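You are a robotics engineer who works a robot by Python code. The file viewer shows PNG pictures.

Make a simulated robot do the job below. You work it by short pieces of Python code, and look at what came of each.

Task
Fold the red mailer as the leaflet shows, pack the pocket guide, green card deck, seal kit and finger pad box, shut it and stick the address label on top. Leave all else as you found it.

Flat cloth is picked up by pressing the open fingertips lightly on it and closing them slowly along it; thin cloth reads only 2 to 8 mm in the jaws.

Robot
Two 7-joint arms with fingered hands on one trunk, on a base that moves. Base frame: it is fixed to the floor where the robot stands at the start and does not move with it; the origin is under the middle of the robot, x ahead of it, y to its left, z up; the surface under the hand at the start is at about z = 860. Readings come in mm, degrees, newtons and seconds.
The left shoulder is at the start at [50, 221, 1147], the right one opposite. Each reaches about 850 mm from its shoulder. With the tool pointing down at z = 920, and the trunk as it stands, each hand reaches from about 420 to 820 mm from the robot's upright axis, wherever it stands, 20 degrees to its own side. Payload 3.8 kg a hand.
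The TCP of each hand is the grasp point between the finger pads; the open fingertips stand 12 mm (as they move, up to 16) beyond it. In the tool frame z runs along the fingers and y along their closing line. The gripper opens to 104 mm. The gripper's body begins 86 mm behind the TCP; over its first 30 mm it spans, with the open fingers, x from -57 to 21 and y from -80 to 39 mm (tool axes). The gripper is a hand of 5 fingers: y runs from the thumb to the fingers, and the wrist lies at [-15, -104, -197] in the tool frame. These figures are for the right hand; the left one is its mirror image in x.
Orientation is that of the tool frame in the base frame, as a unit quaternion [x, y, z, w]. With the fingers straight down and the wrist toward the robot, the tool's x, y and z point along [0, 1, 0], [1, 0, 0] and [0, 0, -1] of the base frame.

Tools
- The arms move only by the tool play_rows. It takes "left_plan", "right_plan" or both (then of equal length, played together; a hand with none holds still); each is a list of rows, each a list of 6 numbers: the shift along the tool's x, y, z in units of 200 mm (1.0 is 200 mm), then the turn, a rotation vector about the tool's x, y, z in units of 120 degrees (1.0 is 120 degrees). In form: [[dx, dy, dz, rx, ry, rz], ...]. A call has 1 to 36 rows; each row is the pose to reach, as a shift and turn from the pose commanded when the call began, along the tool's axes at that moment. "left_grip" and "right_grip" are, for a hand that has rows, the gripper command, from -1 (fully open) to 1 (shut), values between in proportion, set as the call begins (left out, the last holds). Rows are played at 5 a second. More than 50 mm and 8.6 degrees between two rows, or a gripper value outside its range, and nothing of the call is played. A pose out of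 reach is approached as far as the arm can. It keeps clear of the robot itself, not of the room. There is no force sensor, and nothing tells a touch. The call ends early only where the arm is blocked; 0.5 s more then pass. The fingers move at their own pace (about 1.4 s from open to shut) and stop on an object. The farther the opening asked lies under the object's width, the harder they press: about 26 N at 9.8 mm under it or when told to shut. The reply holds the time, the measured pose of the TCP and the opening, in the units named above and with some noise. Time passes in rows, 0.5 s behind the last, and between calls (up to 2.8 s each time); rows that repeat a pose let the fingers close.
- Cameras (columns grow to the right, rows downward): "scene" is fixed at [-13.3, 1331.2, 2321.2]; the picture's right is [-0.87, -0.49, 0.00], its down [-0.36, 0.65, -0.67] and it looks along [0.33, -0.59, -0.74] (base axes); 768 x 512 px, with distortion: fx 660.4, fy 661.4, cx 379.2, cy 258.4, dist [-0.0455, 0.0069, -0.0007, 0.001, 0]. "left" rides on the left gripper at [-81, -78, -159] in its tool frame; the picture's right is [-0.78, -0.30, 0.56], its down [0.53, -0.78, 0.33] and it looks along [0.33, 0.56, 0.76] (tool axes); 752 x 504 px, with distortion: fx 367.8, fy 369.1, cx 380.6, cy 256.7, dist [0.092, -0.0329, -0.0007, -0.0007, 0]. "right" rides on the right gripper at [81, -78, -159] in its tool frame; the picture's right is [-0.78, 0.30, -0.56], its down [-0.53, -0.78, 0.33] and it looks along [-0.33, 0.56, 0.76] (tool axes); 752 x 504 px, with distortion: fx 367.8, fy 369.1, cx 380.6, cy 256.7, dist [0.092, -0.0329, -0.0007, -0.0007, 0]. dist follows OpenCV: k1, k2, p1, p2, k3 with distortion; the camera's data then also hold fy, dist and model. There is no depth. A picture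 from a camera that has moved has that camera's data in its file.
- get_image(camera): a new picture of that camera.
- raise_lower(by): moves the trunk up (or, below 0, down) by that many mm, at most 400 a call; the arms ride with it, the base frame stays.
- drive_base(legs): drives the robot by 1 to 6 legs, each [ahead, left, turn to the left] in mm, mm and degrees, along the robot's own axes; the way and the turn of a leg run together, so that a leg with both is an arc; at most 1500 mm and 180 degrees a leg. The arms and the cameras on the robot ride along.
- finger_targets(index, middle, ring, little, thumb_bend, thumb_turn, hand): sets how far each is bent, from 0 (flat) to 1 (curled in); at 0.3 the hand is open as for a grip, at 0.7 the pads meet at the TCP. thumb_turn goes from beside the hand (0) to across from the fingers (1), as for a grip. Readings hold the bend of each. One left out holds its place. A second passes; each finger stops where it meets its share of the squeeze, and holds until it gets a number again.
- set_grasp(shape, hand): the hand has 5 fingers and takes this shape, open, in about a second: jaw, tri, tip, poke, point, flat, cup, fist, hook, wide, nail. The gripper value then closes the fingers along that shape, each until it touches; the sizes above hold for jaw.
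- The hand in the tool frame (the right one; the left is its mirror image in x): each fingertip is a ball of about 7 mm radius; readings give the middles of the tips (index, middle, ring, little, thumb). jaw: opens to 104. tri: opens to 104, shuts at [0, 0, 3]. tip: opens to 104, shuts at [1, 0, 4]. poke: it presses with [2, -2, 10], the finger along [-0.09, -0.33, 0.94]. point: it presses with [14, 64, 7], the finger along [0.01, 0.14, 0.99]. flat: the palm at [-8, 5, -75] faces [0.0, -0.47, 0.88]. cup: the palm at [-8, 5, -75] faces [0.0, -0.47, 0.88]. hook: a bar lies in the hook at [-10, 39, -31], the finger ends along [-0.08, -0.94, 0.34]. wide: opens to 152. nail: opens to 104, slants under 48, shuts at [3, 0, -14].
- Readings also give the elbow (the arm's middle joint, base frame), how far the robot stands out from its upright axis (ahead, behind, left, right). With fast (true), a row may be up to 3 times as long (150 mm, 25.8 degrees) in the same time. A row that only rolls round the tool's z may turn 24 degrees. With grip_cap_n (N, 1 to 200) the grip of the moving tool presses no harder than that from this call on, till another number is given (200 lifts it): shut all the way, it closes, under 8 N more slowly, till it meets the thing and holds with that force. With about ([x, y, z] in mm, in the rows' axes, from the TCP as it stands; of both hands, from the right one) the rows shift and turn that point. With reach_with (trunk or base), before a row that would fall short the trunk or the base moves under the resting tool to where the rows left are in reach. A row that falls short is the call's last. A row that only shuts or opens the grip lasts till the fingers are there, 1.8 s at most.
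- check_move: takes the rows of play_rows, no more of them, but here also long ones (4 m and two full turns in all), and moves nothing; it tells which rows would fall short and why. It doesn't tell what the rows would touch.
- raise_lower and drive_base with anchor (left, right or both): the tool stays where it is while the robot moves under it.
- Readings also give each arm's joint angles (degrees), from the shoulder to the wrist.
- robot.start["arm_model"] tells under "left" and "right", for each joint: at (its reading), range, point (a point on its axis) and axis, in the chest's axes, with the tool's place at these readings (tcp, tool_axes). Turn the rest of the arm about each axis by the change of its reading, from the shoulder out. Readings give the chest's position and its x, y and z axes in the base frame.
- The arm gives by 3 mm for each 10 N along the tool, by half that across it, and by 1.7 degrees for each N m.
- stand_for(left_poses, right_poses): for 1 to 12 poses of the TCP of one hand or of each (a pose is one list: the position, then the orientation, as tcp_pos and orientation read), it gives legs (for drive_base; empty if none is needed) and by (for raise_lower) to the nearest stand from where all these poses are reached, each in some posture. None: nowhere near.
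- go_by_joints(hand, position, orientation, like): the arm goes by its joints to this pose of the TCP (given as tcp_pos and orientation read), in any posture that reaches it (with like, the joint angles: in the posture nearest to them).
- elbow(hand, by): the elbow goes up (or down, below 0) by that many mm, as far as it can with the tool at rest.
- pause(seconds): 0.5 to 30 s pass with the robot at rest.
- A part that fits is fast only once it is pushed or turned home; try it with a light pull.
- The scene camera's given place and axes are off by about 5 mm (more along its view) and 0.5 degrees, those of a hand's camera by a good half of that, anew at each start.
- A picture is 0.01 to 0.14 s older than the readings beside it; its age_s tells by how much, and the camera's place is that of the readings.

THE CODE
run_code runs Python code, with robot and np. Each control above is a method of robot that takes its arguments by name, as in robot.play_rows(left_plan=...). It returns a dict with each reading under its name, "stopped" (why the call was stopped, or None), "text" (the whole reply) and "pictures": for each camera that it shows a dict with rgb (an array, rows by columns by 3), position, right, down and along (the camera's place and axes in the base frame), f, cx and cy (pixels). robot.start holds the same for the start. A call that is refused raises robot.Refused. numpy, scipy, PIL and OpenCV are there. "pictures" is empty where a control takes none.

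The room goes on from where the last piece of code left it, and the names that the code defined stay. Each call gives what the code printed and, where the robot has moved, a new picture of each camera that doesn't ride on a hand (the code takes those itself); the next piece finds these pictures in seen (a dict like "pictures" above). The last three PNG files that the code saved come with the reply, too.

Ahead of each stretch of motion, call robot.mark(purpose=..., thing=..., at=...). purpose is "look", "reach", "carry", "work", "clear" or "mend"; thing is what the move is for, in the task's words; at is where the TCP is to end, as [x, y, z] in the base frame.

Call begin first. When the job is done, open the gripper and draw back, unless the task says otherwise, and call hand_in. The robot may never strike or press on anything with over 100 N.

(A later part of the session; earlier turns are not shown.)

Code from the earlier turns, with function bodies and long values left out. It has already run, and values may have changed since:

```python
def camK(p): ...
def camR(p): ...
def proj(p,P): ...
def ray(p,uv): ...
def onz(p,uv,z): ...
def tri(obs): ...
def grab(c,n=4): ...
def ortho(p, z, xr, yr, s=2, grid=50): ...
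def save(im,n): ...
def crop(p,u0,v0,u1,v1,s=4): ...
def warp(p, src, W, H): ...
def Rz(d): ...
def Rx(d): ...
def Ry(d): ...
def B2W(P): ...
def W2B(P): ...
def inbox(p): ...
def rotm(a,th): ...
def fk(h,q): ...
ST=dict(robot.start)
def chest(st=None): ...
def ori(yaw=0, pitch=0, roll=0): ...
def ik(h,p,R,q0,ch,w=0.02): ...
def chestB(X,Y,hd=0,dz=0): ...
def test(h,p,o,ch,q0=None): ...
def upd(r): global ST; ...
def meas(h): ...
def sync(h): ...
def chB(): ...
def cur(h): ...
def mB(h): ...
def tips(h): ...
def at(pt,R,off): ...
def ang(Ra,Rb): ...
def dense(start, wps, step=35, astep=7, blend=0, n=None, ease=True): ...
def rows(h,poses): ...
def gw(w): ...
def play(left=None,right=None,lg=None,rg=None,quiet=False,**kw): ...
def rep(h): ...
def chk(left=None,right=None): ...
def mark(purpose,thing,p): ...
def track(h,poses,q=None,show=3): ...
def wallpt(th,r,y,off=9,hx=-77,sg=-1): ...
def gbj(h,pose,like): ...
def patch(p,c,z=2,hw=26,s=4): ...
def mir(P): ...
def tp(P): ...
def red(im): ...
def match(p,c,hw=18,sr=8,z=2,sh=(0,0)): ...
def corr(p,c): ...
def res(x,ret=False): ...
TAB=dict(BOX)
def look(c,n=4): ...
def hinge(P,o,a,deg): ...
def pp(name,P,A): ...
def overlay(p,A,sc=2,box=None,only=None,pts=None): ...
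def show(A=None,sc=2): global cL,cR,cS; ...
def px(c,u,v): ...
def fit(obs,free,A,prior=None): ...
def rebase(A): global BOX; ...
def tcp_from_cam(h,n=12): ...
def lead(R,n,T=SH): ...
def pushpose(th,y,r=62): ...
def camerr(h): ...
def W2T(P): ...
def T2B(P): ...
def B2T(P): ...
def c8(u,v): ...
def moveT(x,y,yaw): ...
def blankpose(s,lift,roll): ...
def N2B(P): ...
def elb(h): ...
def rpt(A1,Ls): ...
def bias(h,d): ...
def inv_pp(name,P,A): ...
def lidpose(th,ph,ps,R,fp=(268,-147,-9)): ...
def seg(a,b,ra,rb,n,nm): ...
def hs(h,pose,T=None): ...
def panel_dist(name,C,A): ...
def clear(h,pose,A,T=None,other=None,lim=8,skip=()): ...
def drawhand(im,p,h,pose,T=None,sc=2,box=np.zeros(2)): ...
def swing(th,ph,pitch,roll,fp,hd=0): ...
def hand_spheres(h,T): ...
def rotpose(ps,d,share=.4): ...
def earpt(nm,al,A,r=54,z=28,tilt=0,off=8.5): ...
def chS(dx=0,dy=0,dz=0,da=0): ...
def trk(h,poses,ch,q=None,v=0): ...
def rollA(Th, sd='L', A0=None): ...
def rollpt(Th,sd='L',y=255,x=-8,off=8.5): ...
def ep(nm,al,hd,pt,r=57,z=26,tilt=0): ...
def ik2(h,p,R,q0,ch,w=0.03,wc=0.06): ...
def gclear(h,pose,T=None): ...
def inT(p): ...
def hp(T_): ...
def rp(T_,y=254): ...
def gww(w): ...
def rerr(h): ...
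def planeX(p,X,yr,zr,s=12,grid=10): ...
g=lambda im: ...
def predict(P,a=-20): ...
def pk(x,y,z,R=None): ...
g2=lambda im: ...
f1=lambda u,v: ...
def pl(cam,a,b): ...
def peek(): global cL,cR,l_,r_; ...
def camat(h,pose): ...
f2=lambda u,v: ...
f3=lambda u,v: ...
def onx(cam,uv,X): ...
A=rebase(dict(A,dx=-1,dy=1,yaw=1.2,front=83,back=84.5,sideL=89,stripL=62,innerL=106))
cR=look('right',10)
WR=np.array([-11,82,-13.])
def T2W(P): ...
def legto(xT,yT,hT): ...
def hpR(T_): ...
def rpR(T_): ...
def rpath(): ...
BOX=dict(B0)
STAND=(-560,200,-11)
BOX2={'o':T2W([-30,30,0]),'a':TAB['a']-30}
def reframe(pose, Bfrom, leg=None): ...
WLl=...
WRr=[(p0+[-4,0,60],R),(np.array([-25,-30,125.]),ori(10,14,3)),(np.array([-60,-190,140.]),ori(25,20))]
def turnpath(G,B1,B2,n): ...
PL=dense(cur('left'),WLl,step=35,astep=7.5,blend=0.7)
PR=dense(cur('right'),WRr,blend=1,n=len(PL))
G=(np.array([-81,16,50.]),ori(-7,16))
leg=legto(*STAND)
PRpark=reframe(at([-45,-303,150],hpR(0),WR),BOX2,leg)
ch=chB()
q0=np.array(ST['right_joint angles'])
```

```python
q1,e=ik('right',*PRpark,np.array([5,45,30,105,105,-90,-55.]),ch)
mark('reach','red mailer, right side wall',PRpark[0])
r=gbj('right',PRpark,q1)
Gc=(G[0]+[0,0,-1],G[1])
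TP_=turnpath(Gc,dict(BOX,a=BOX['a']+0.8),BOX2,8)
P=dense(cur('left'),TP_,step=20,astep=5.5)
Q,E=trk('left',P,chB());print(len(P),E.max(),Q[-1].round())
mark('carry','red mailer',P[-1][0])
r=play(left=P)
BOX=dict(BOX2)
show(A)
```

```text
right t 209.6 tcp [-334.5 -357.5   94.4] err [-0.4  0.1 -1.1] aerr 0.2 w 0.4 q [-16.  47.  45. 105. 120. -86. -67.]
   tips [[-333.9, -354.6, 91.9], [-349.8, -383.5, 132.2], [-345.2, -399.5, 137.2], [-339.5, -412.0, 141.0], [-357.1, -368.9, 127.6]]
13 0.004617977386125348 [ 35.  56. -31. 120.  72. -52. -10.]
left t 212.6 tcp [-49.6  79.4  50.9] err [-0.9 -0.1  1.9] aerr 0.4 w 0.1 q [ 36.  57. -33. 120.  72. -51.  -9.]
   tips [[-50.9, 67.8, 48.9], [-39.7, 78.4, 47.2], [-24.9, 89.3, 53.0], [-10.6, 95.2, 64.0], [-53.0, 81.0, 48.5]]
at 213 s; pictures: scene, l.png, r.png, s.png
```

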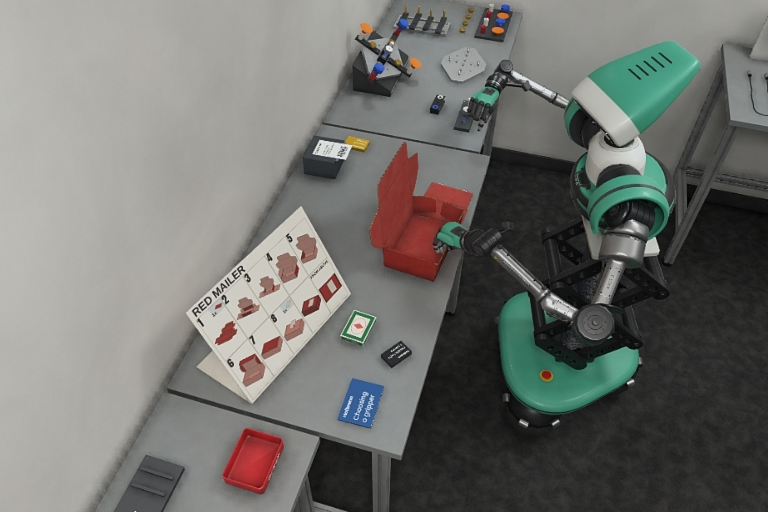

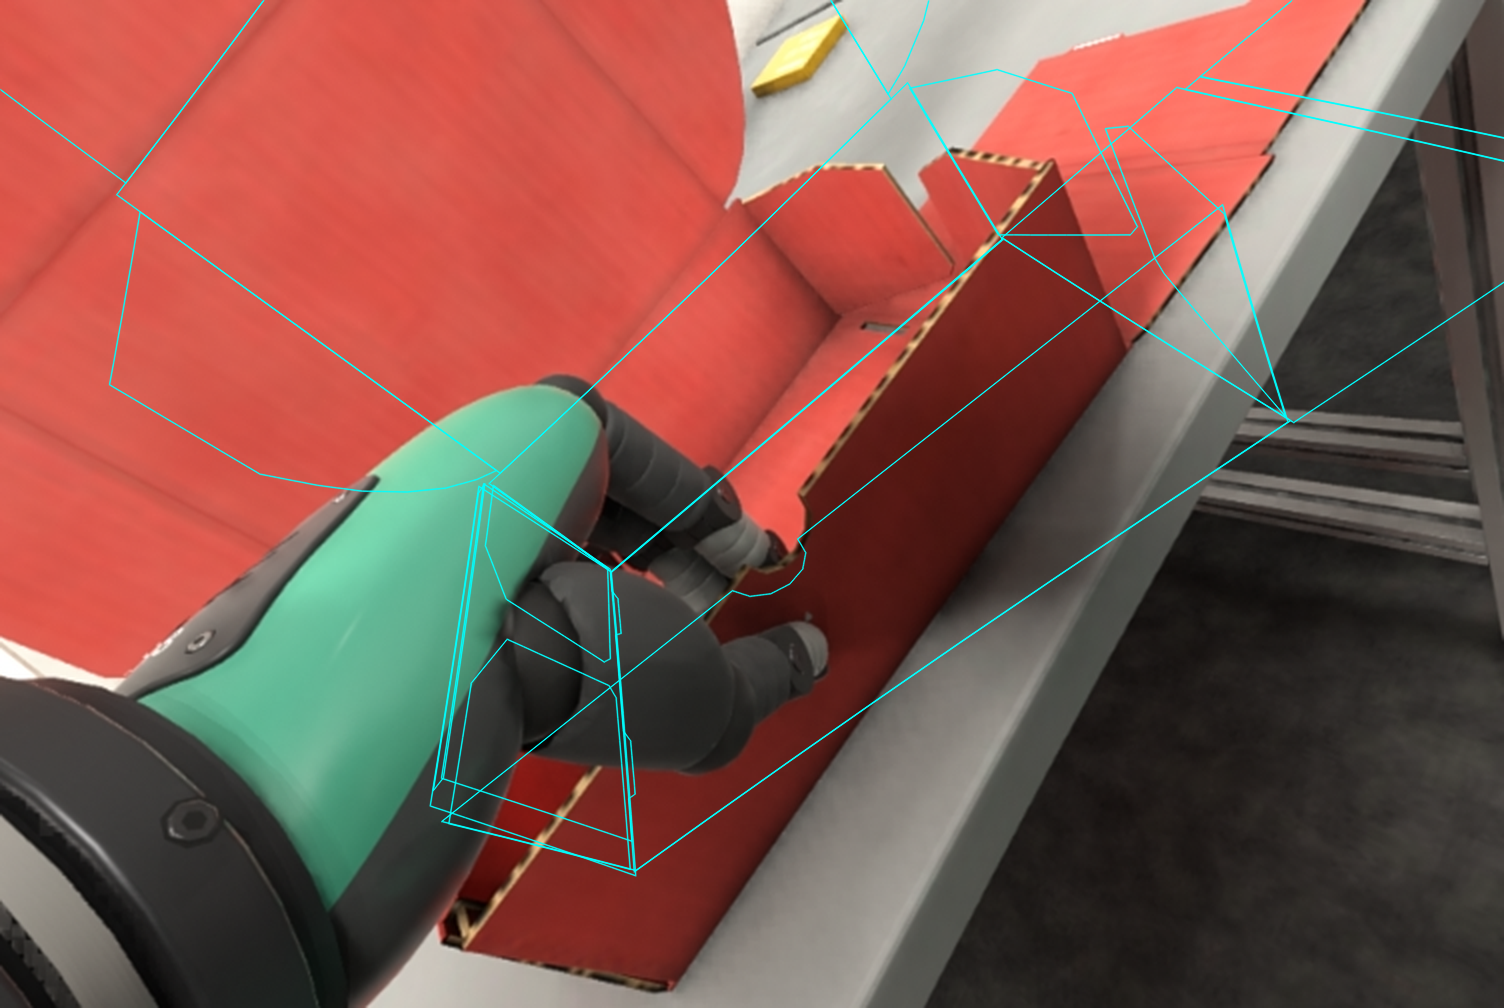

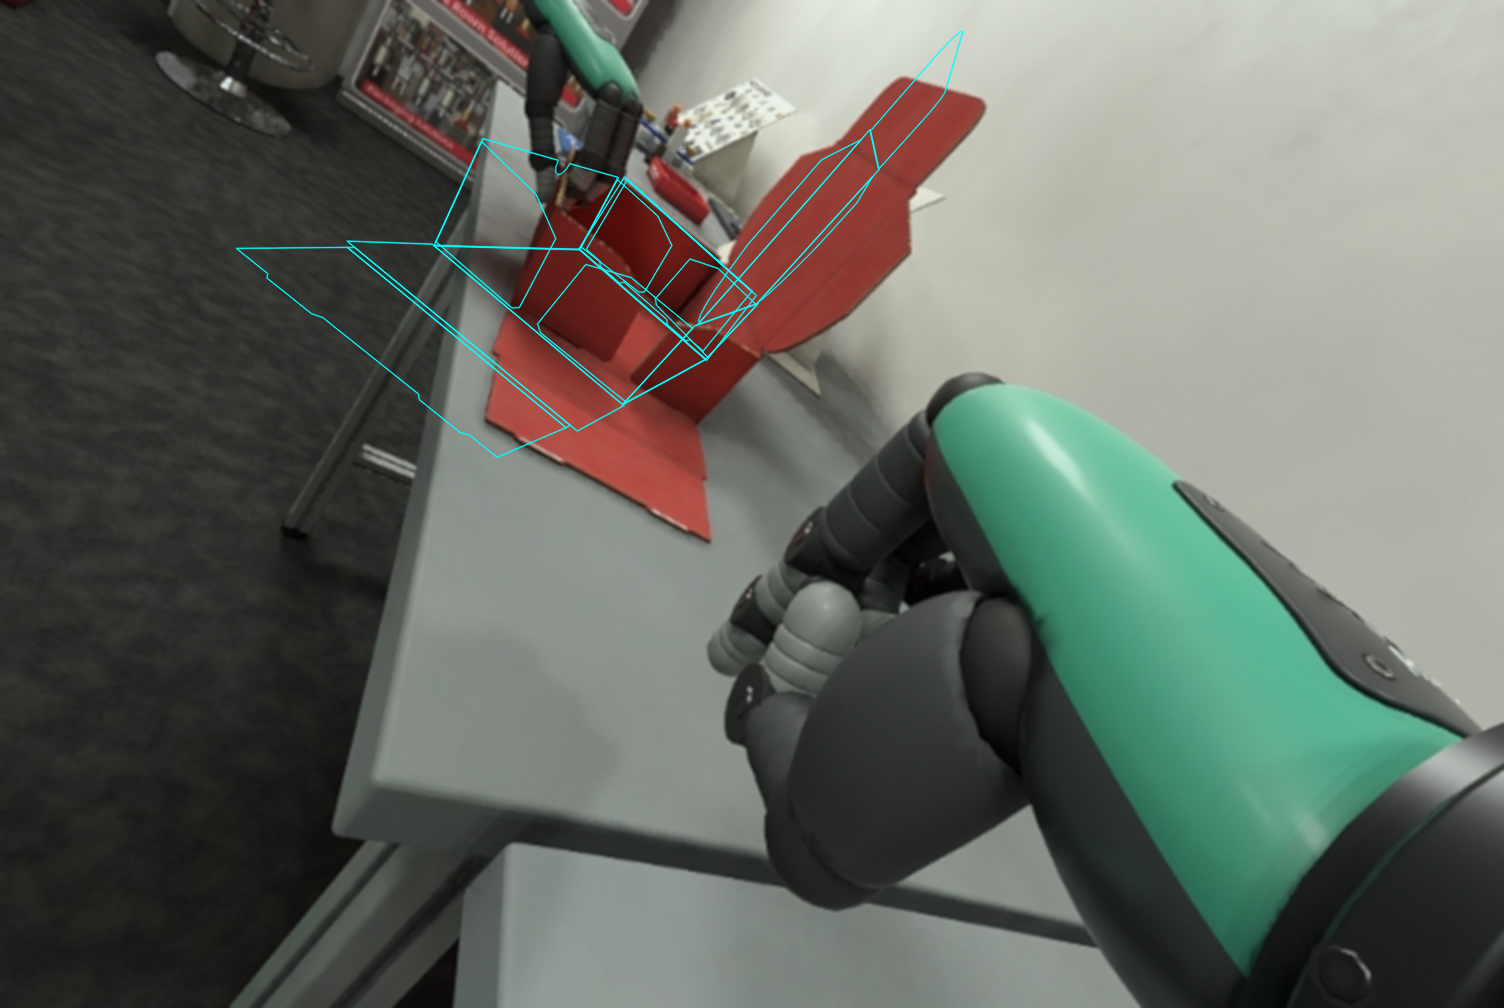

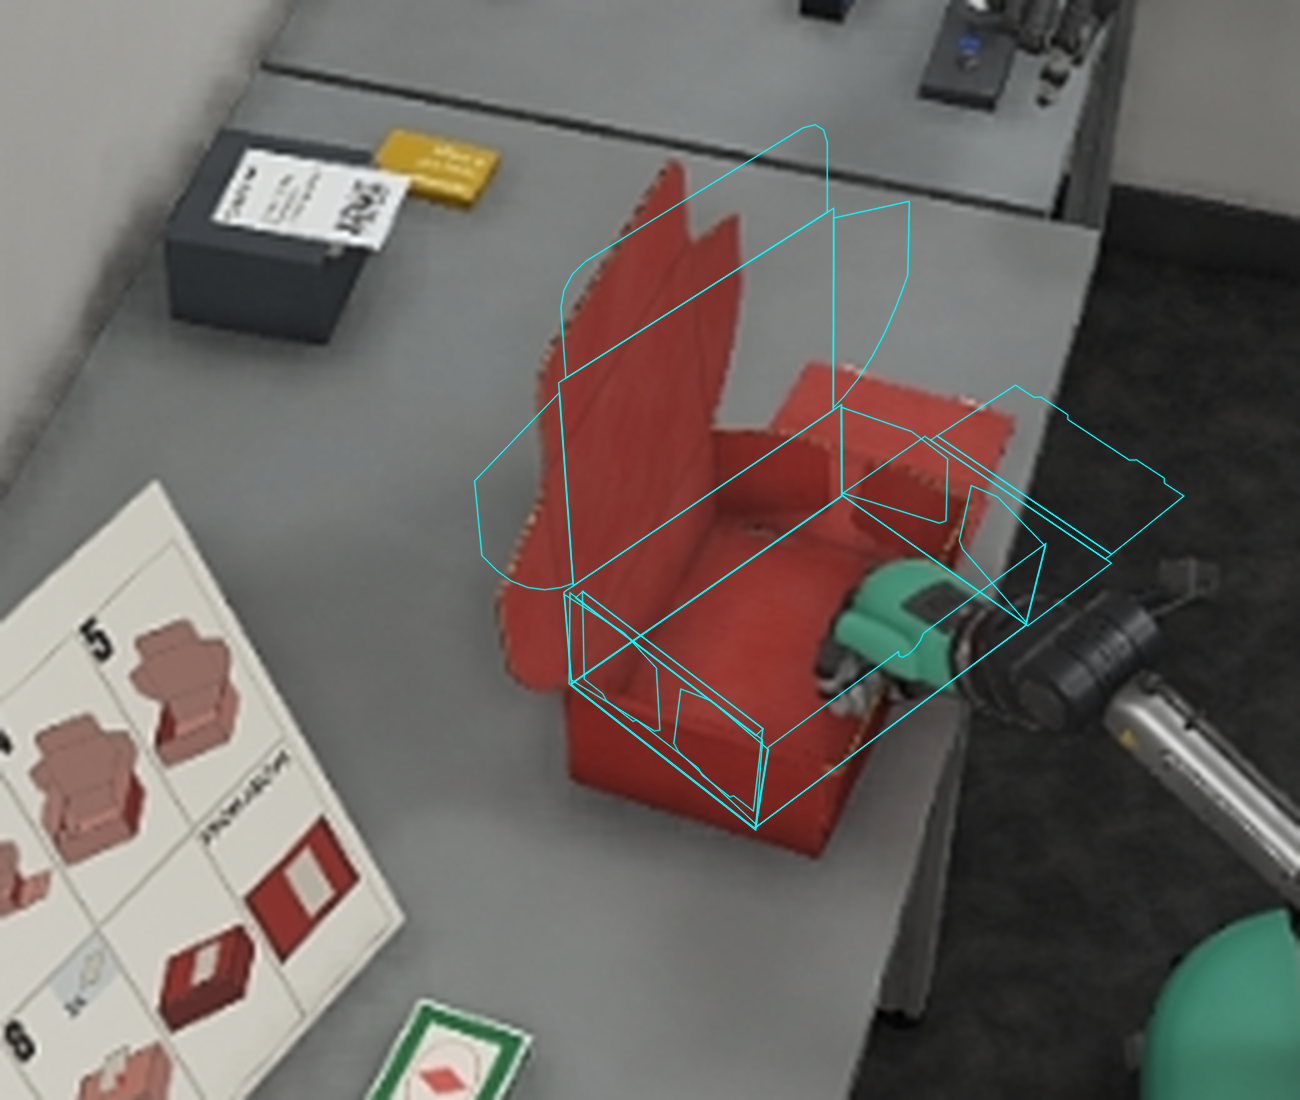

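```python
leg=legto(*STAND);print(np.round(leg,1))
mark('reach','red mailer, right side wall',at([-45,-303,150],hpR(0),WR)[0])
r=upd(robot.drive_base(legs=[[float(leg[0]),float(leg[1]),float(leg[3])]],anchor='left'))
print(r['text'][:300]);sync('left');sync('right');rep('left');rep('right')
x,y,hd=ST['robot x, y, heading'];print(W2T([x,y,860]),hd-TAB['a'])
show(A)
```

```text
[ 68.3 352.5   0.  -25.8]
t: 220.5
left_tcp_pos: [455.8, 109.7, 909.9]
left_orientation: [0.827, 0.544, 0.076, 0.117]
left_grip_width: 0.1
left_shape: jaw
left_bend: [0.69, 0.71, 0.73, 0.72, 0.7, 1.0]
left_fingertips: [[-6.6, 8.9, 4.4], [9.1, 2.9, 4.7], [27.1, -1.1, -1.9], [42.0, 1.1, -13.3], [-0.2, -5.1, 2.5]]
left_joint an
left t 220.5 tcp [-82.   18.1  49.9] err [0. 0. 0.] aerr 0.0 w 0.1 q [ 35.  25. -55. 137.   4. -86.  42.]
   tips [[-73.0, 10.4, 48.1], [-76.9, 26.6, 46.2], [-80.6, 45.2, 51.4], [-80.0, 60.1, 62.9], [-86.2, 18.3, 46.1]]
right t 220.5 tcp [   8.8 -322.7   94.3] err [0. 0. 0.] aerr 0.0 w 0.4 q [-16.  47.  45. 105. 121. -86. -67.]
   tips [[7.4, -320.1, 91.8], [13.9, -352.4, 132.0], [27.6, -361.8, 137.1], [40.0, -367.8, 140.8], [-1.2, -345.9, 127.5]]
[-478.05  194.44    0.  ] -10.4
at 221 s; pictures: scene, l.png, r.png, s.png
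```

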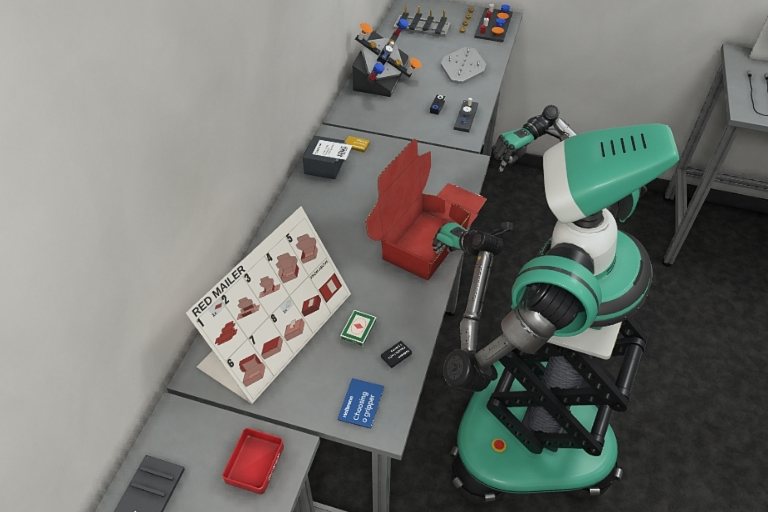

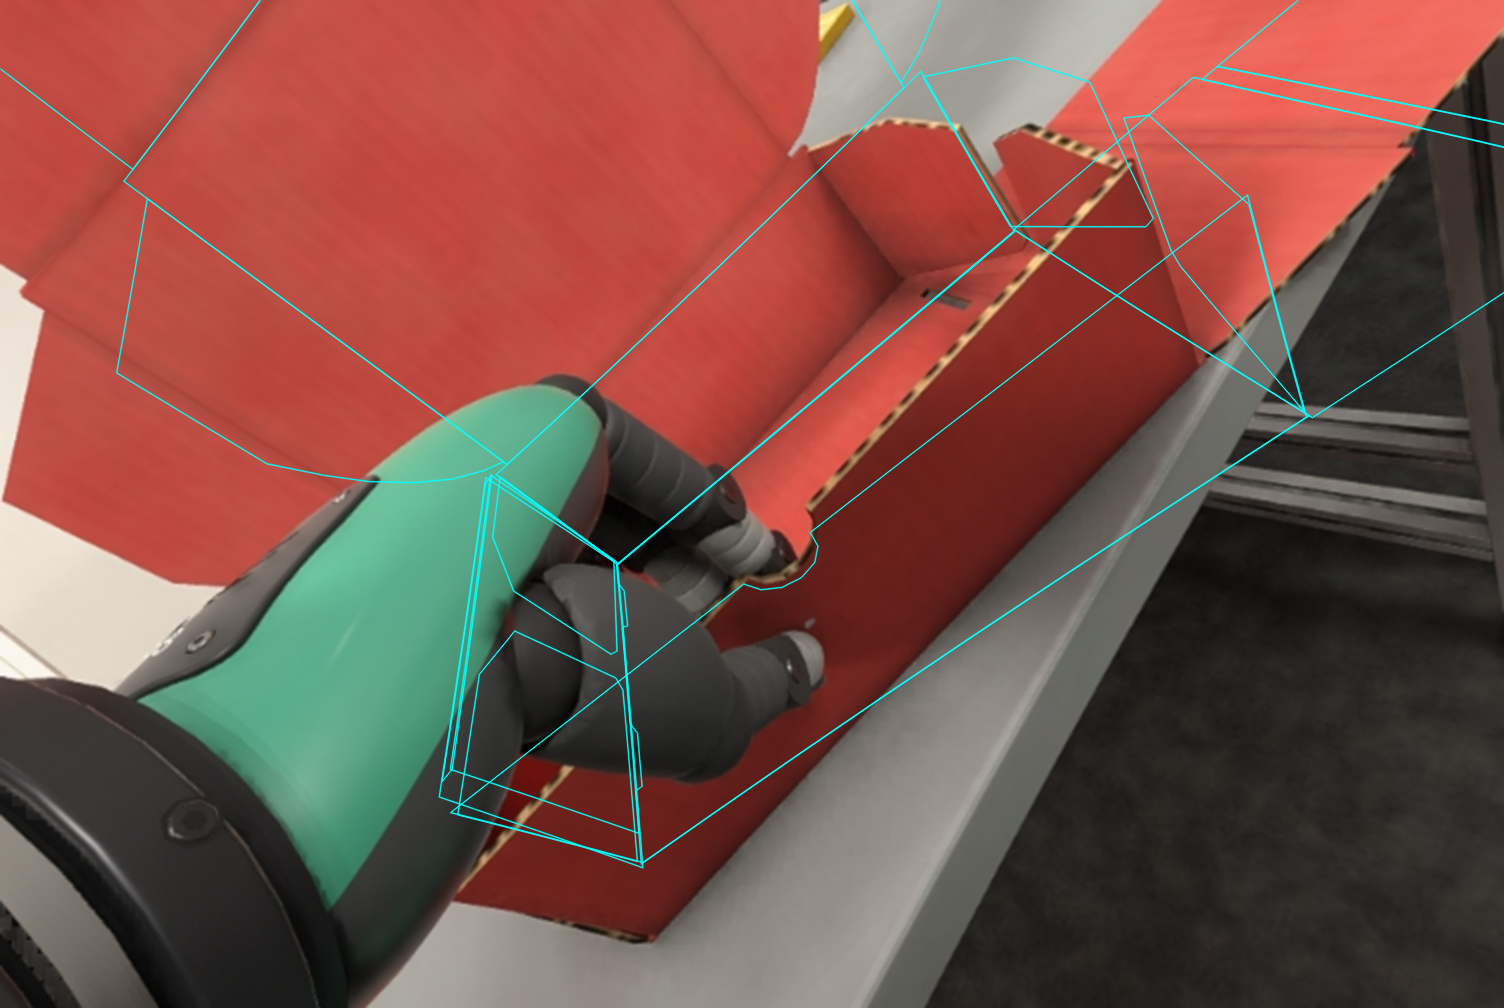

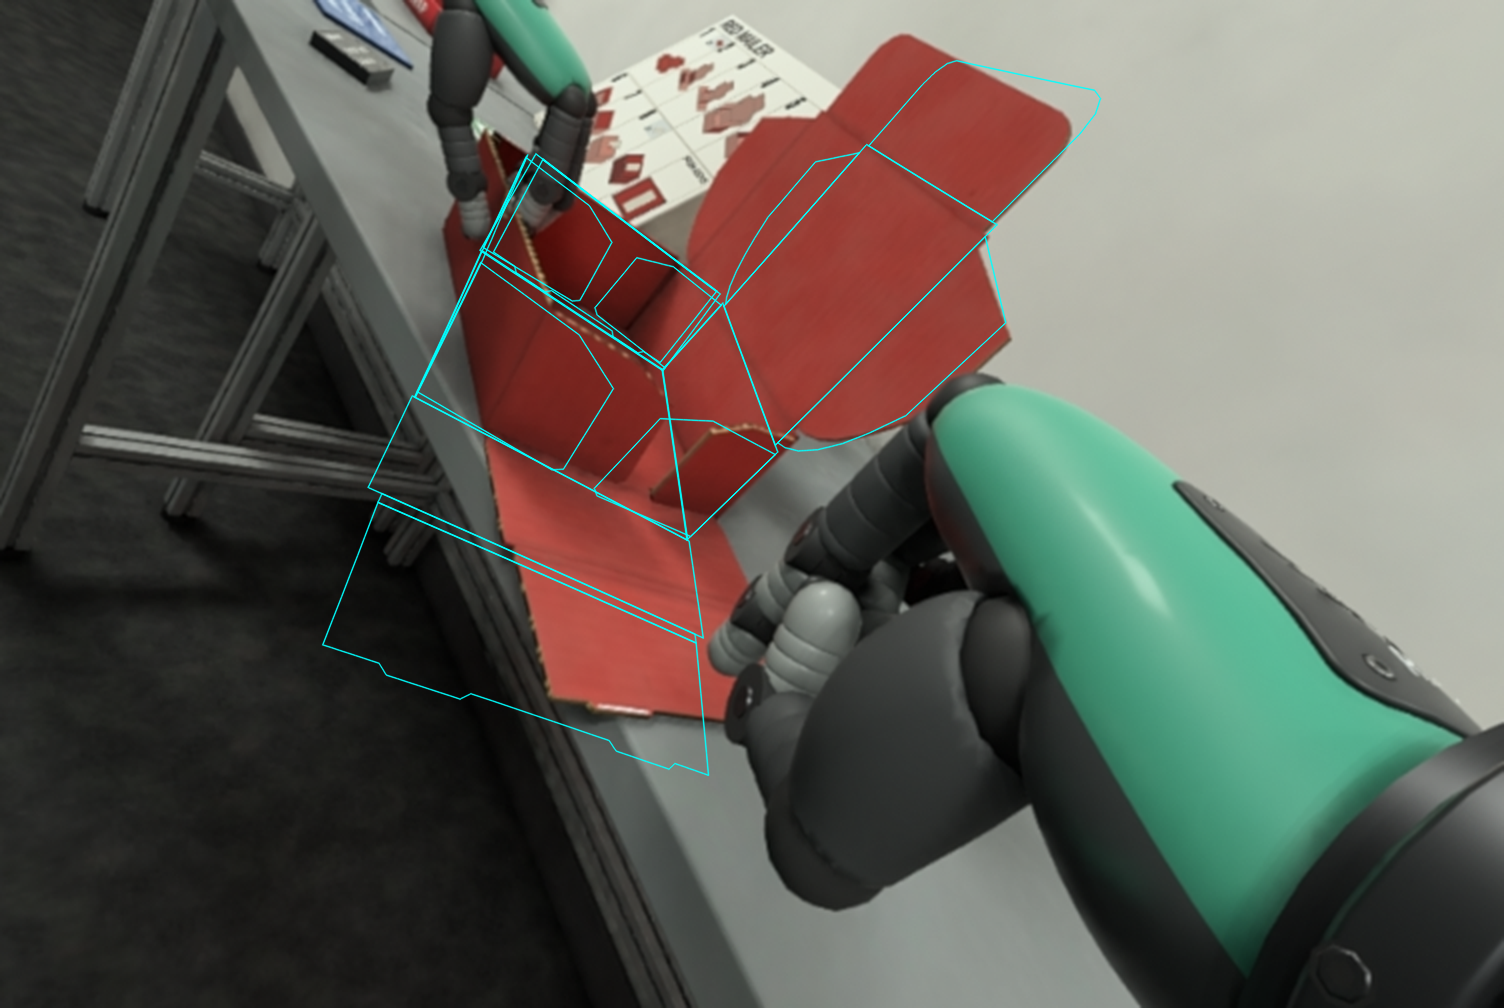

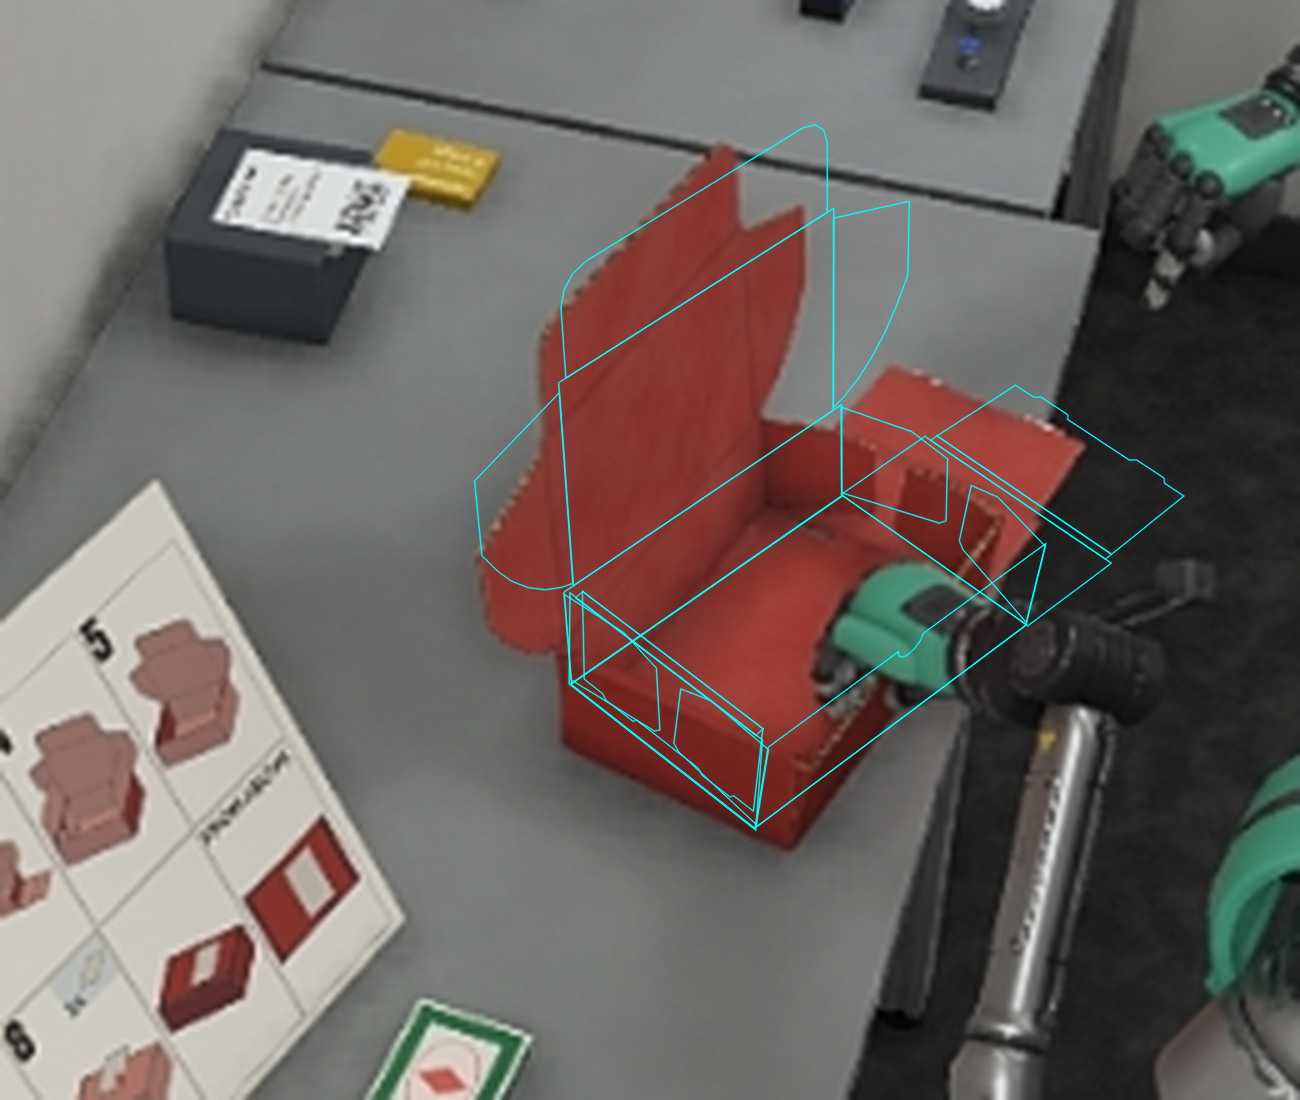

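```python
def legto(xT,yT,hT):
    x,y,hd=ST['robot x, y, heading'];th=hT+TAB['a']-hd
    d=Rz(-hd-th/2)@(T2W([xT,yT,0])-[x,y,860]);t=np.radians(th)/2;k=1 if abs(t)<1e-6 else t/np.sin(t)
    return d[0]*k,d[1]*k,th
def chT(xT,yT,hT,dz=0):
    x,y,hd=ST['robot x, y, heading'];d=Rz(-hd)@(T2W([xT,yT,0])-[x,y,860]);return chS(d[0],d[1],dz,hT+TAB['a']-hd)
print('elbows T',W2T(ST['left_elbow']).round(),W2T(ST['right_elbow']).round())
obs=[('l','front',(-152,-118),(1132,160)),('l','base',(-77.5,-118.5),(1203,365)),('l','base',(77.5,-118.5),(903,278)),('l','back',(151.5,-118),(806,148)),('l','sideL',(-78.5,118.5),(650,942)),
('s','innerR',(-71,-276.5),(1085,447)),('s','innerR',(71,-276.5),(893,366)),('s','sideL',(78.5,118.5),(563,745)),('s','sideL',(-78.5,118.5),(790,850)),('r','innerR',(-71,-276.5),(548,697)),('r','dustR',(273,-176.5),(1011,339))]
B=fit(obs,['dx','dy','yaw','front','back'],dict(A,yaw=14))
for ch in(chB(),chT(-520,200,-11),chT(-550,200,-11)):
    q=np.array(ST['right_joint angles']);Q=[];E=[]
    for p in rpath():
        for it in range(2): q,e=ik('right',p[0],p[1],q,ch)
        Q.append(q);E.append(e)
    Q=np.array(Q);print(np.round(max(E),1),Q.min(0).round(),Q.max(0).round())
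    print(ik('left',np.array([-77,12,4.]),ori(0,2),np.array(ST['left_joint angles']),ch))
```

```text
elbows T [-234.  476.   48.] [-564. -249.  112.]
{'dx': 1.8, 'dy': 19.4, 'yaw': 14.4, 'front': 85.4, 'back': 84.3} res [-0.2  1.9 -0.2  0.6  1.6 -0.3  0.1 -1.   3.8  0.2  0.  -0.3 -0.4 -0.1 -0.5 -0.8  0.3  0.1  0.9 -0.6  2.5 -1.4]
0.0 [-27.  29.  -7.  95.  90. -92. -93.] [ 17.  62.  51. 126. 118. -63. -34.]
(array([ 36.38,  16.9 , -55.64, 125.24,   8.45, -95.77,  43.54]), np.float64(0.003344631960548487))
0.0 [-21.  35. -16.  90.  87. -88. -92.] [ 30.  57.  43. 117. 117. -65. -36.]
(array([ 39.58,  16.58, -52.4 , 118.74,  12.11, -92.06,  40.92]), np.float64(0.00406700539410629))
0.0 [-16.  37. -20.  88.  85. -85. -91.] [ 36.  54.  38. 111. 117. -66. -37.]
(array([ 41.91,  16.38, -50.5 , 113.89,  14.68, -89.22,  38.61]), np.float64(0.0049613847697737995))
at 221 s; pictures: none, as the robot has not moved
```

```python
P=dense(cur('left'),[(np.array([-82,16,52.]),ori(-22,15))],astep=3.5)
mark('carry','red mailer',P[-1][0])
r=play(left=P)
mark('reach','red mailer, right side wall',at([-35,-303,70],hpR(0),WR)[0])
r=upd(robot.set_grasp(shape='wide',hand='right'));print(ST['right_fingertips'])
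show(A)
```

```text
left t 222.2 tcp [-81.7  16.6  52.5] err [0.3 0.6 0.5] aerr 0.3 w 0.1 q [ 37.  31. -50. 136.  24. -75.  29.]
   tips [[-77.4, 6.8, 51.3], [-72.5, 23.6, 48.9], [-71.2, 42.3, 54.2], [-68.3, 56.4, 65.6], [-87.3, 17.5, 49.0]]
[[5.0, 78.8, -11.4], [-11.0, 81.6, -12.3], [-28.3, 79.5, -14.2], [-45.4, 70.0, -30.4], [-0.9, -79.4, -10.1]]
at 223 s; pictures: scene, l.png, r.png, s.png
```

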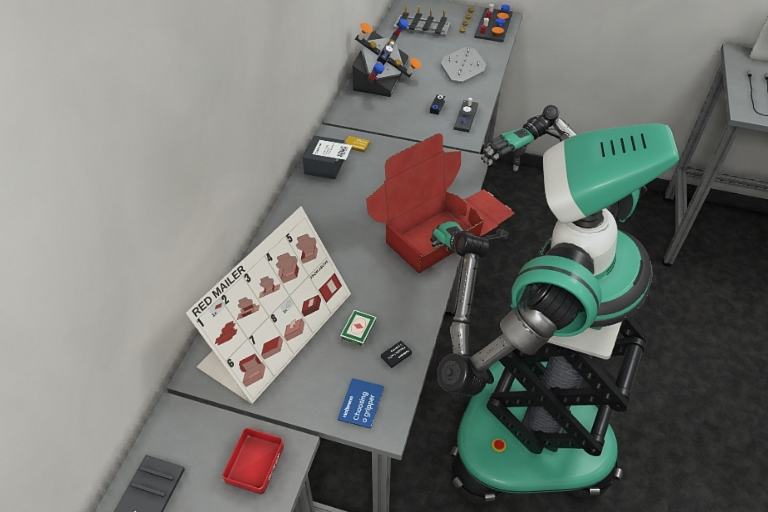

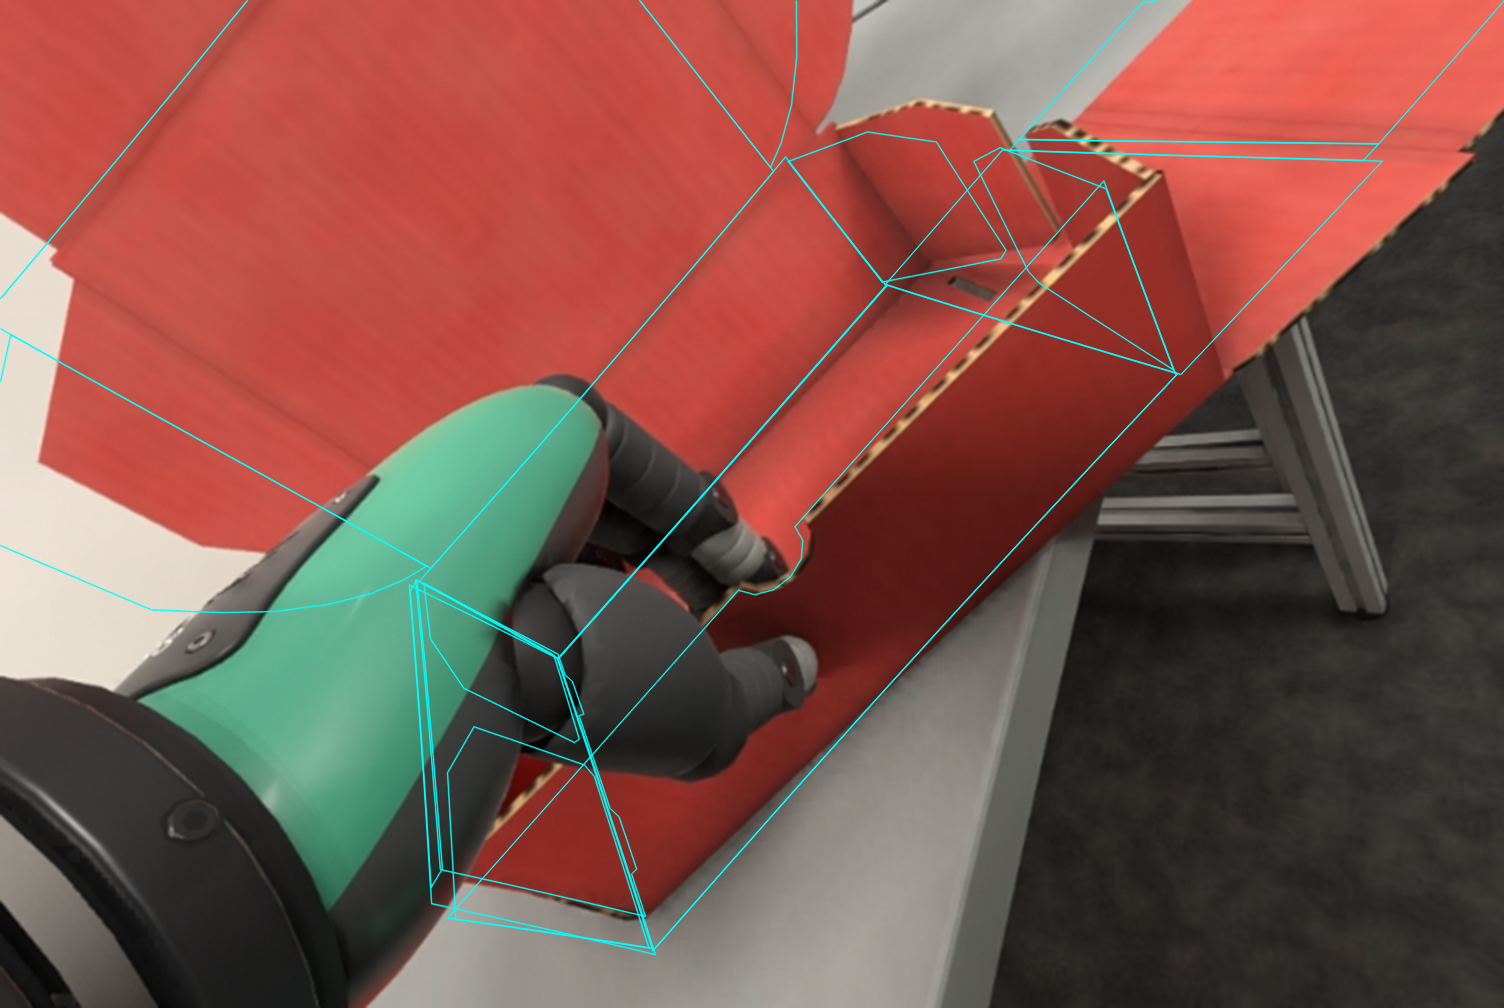

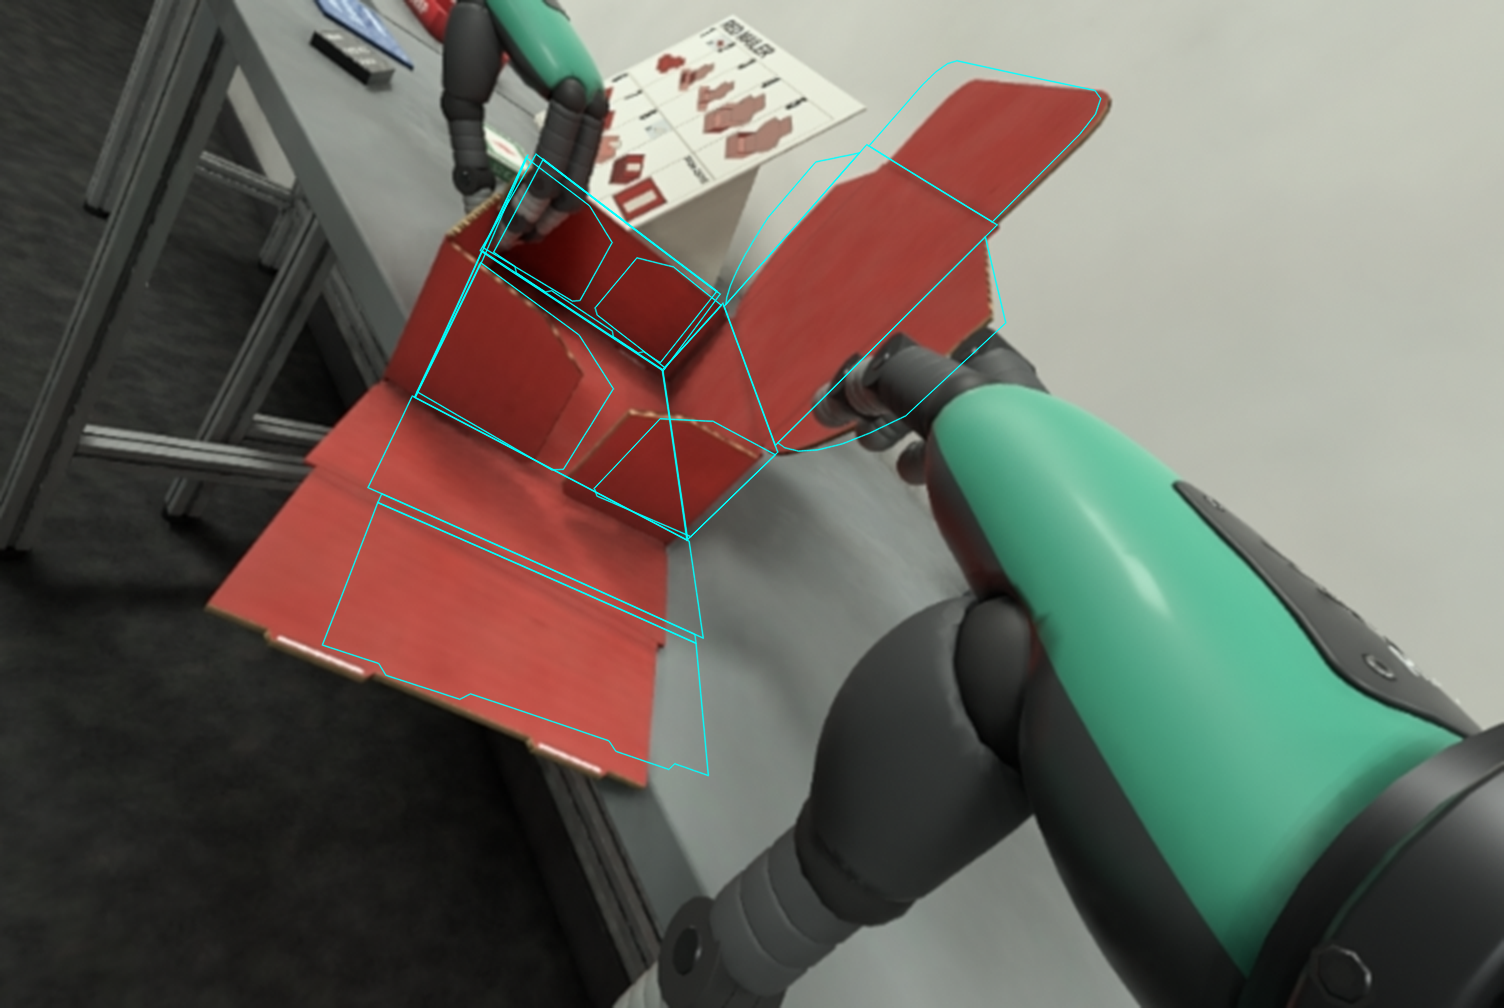

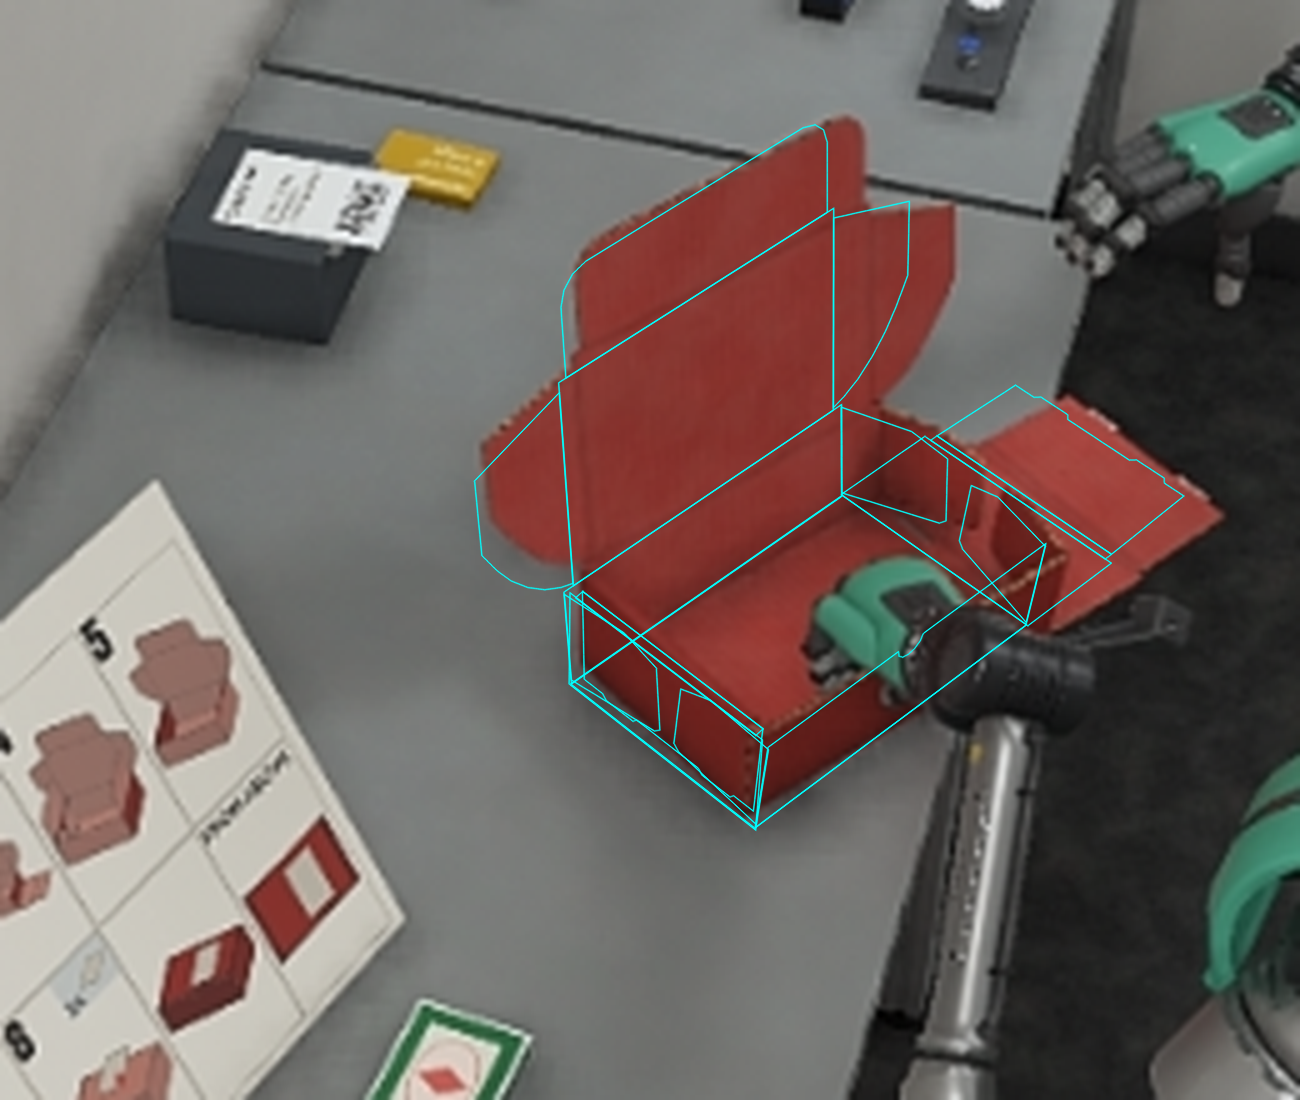

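```python
obs=[('l','front',(-152,-118),(1163,172)),('l','base',(-77.5,-118.5),(1228,377)),('l','base',(77.5,-118.5),(930,264)),('l','back',(151.5,-118),(835,125)),('l','sideL',(-78.5,118.5),(636,918)),('l','sideR',(-78.5,-197),(1475,153)),
('s','innerR',(-71,-276.5),(1223,516)),('s','innerR',(71,-276.5),(1070,396)),('s','sideL',(-78.5,118.5),(755,815)),('r','innerR',(-71,-276.5),(208,604)),('r','innerR',(71,-276.5),(646,783)),('r','sideR',(78.5,-197),(665,645)),('r','sideR',(-78.5,-197),(305,461))]
B=fit(obs,['dx','dy','yaw','front','back','sideR'],dict(A,yaw=-6))
A=rebase(B);print(B2T([0,0,0]),BOX['a']-TAB['a'],B2T([[-17,-115,0],[12,-254,0],[-18,12,0],[-137,12,0]]).round())
rep('left');rep('right')
ch=chB();q=np.array(ST['right_joint angles']);Q=[];E=[]
for p in rpath():
    for it in range(2): q,e=ik('right',p[0],p[1],q,ch)
    Q.append(q);E.append(e)
Q=np.array(Q);print(np.round(max(E),1),Q.min(0).round(),Q.max(0).round())
print(ik('left',np.array([-77,14,4.]),ori(0,2),np.array(ST['left_joint angles']),ch))
```

```text
{'dx': -2.6, 'dy': -10.4, 'yaw': -5.6, 'front': 85.5, 'back': 87.2, 'sideR': 1.0} res [-0.4  2.9 -0.5  1.4  0.1 -2.   0.1 -1.6  8.5  0.7  1.   0.4 -0.2 -0.3 -0.8 -0.7 -1.5  0.5 -0.4  0.6  1.9  1.4  2.  -0.3  0.1 -0.9]
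BOX {'o': array([523.35,  59.19, 860.  ]), 'a': np.float64(-22.689126074655313)}
[-37.4   22.31   0.  ] -35.58912607465531 [[-118.  -61.    0.]
 [-175. -191.    0.]
 [ -45.   43.    0.]
 [-142.  112.    0.]]
left t 223.1 tcp [-81.4  18.8  52.7] err [0.2 0.3 0.7] aerr 0.3 w 0.1 q [ 37.  31. -50. 136.  24. -75.  29.]
   tips [[-74.3, 12.0, 50.6], [-72.9, 26.7, 49.1], [-73.8, 44.1, 55.6], [-71.3, 59.1, 65.3], [-85.0, 20.7, 49.5]]
right t 223.1 tcp [  41.8 -309.6   94.3] err [0.1 0.1 0. ] aerr 0.0 w 144.3 q [-16.  47.  45. 105. 121. -86. -67.]
   tips [[40.9, -248.8, 145.9], [57.0, -247.9, 148.0], [74.1, -251.7, 148.4], [90.2, -269.4, 157.0], [38.0, -382.2, 60.7]]
0.0 [-33.  21.  -0. 103.  86. -91. -92.] [  9.  60.  57. 133. 117. -59. -28.]
(array([ 38.37,  19.77, -56.18, 125.73,  13.81, -92.24,  40.95]), np.float64(0.005675882374439616))
at 223 s; pictures: none, as the robot has not moved
```

```python
HL=(np.array([-80,14,3.]),ori(-2,0))
c=cur('left')
W=rpath()
PR=dense(cur('right'),[at([-20,-308,90],hpR(0),WR),W[1],W[2]],step=35,blend=0.5)
PL=[c,c]+dense(c,[(HL[0]+[0,0,14],HL[1])],n=len(PR)-4)+[(HL[0]+[0,0,6],HL[1]),HL]
TWR_=np.array(ST['right_fingertips'])
print(len(PR),[clear('right',p,A,TWR_) for p in PR])
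mark('reach','red mailer, right side wall',W[2][0])
r=play(left=PL,right=PR,lg=-1,rg=-1)
show(A)
```

```text
9 [{}, {}, {}, {}, {}, {}, {}, {'indexM>innerR-': 8, 'middleM>innerR-': 5}, {'indexP>innerR-': -2, 'indexM>innerR-': 3, 'middleP>innerR-': -4, 'middleM>innerR-': -1, 'ringP>innerR-': 3, 'ringM>innerR-': 1}]
left t 226.2 tcp [-81.1  14.5  13.3] err [-1.1  0.5 10.3] aerr 2.6 w 96.9 q [ 39.  20. -56. 126.  16. -92.  40.]
   tips [[-23.2, 7.1, 13.1], [-22.2, 23.5, 10.8], [-20.1, 39.7, 15.7], [-24.1, 54.9, 35.2], [-139.9, 16.3, 9.5]]
right t 226.2 tcp [ -47.6 -313.8  -85.7] err [-1.9  3.  -1.2] aerr 0.4 w 152.1 q [-28.  20.  42. 107. 106. -84. -89.]
   tips [[-43.4, -251.6, -29.8], [-25.8, -253.4, -30.0], [-9.5, -259.2, -26.7], [5.8, -277.9, -12.6], [-61.6, -391.7, -117.5]]
at 227 s; pictures: scene, l.png, r.png, s.png
```

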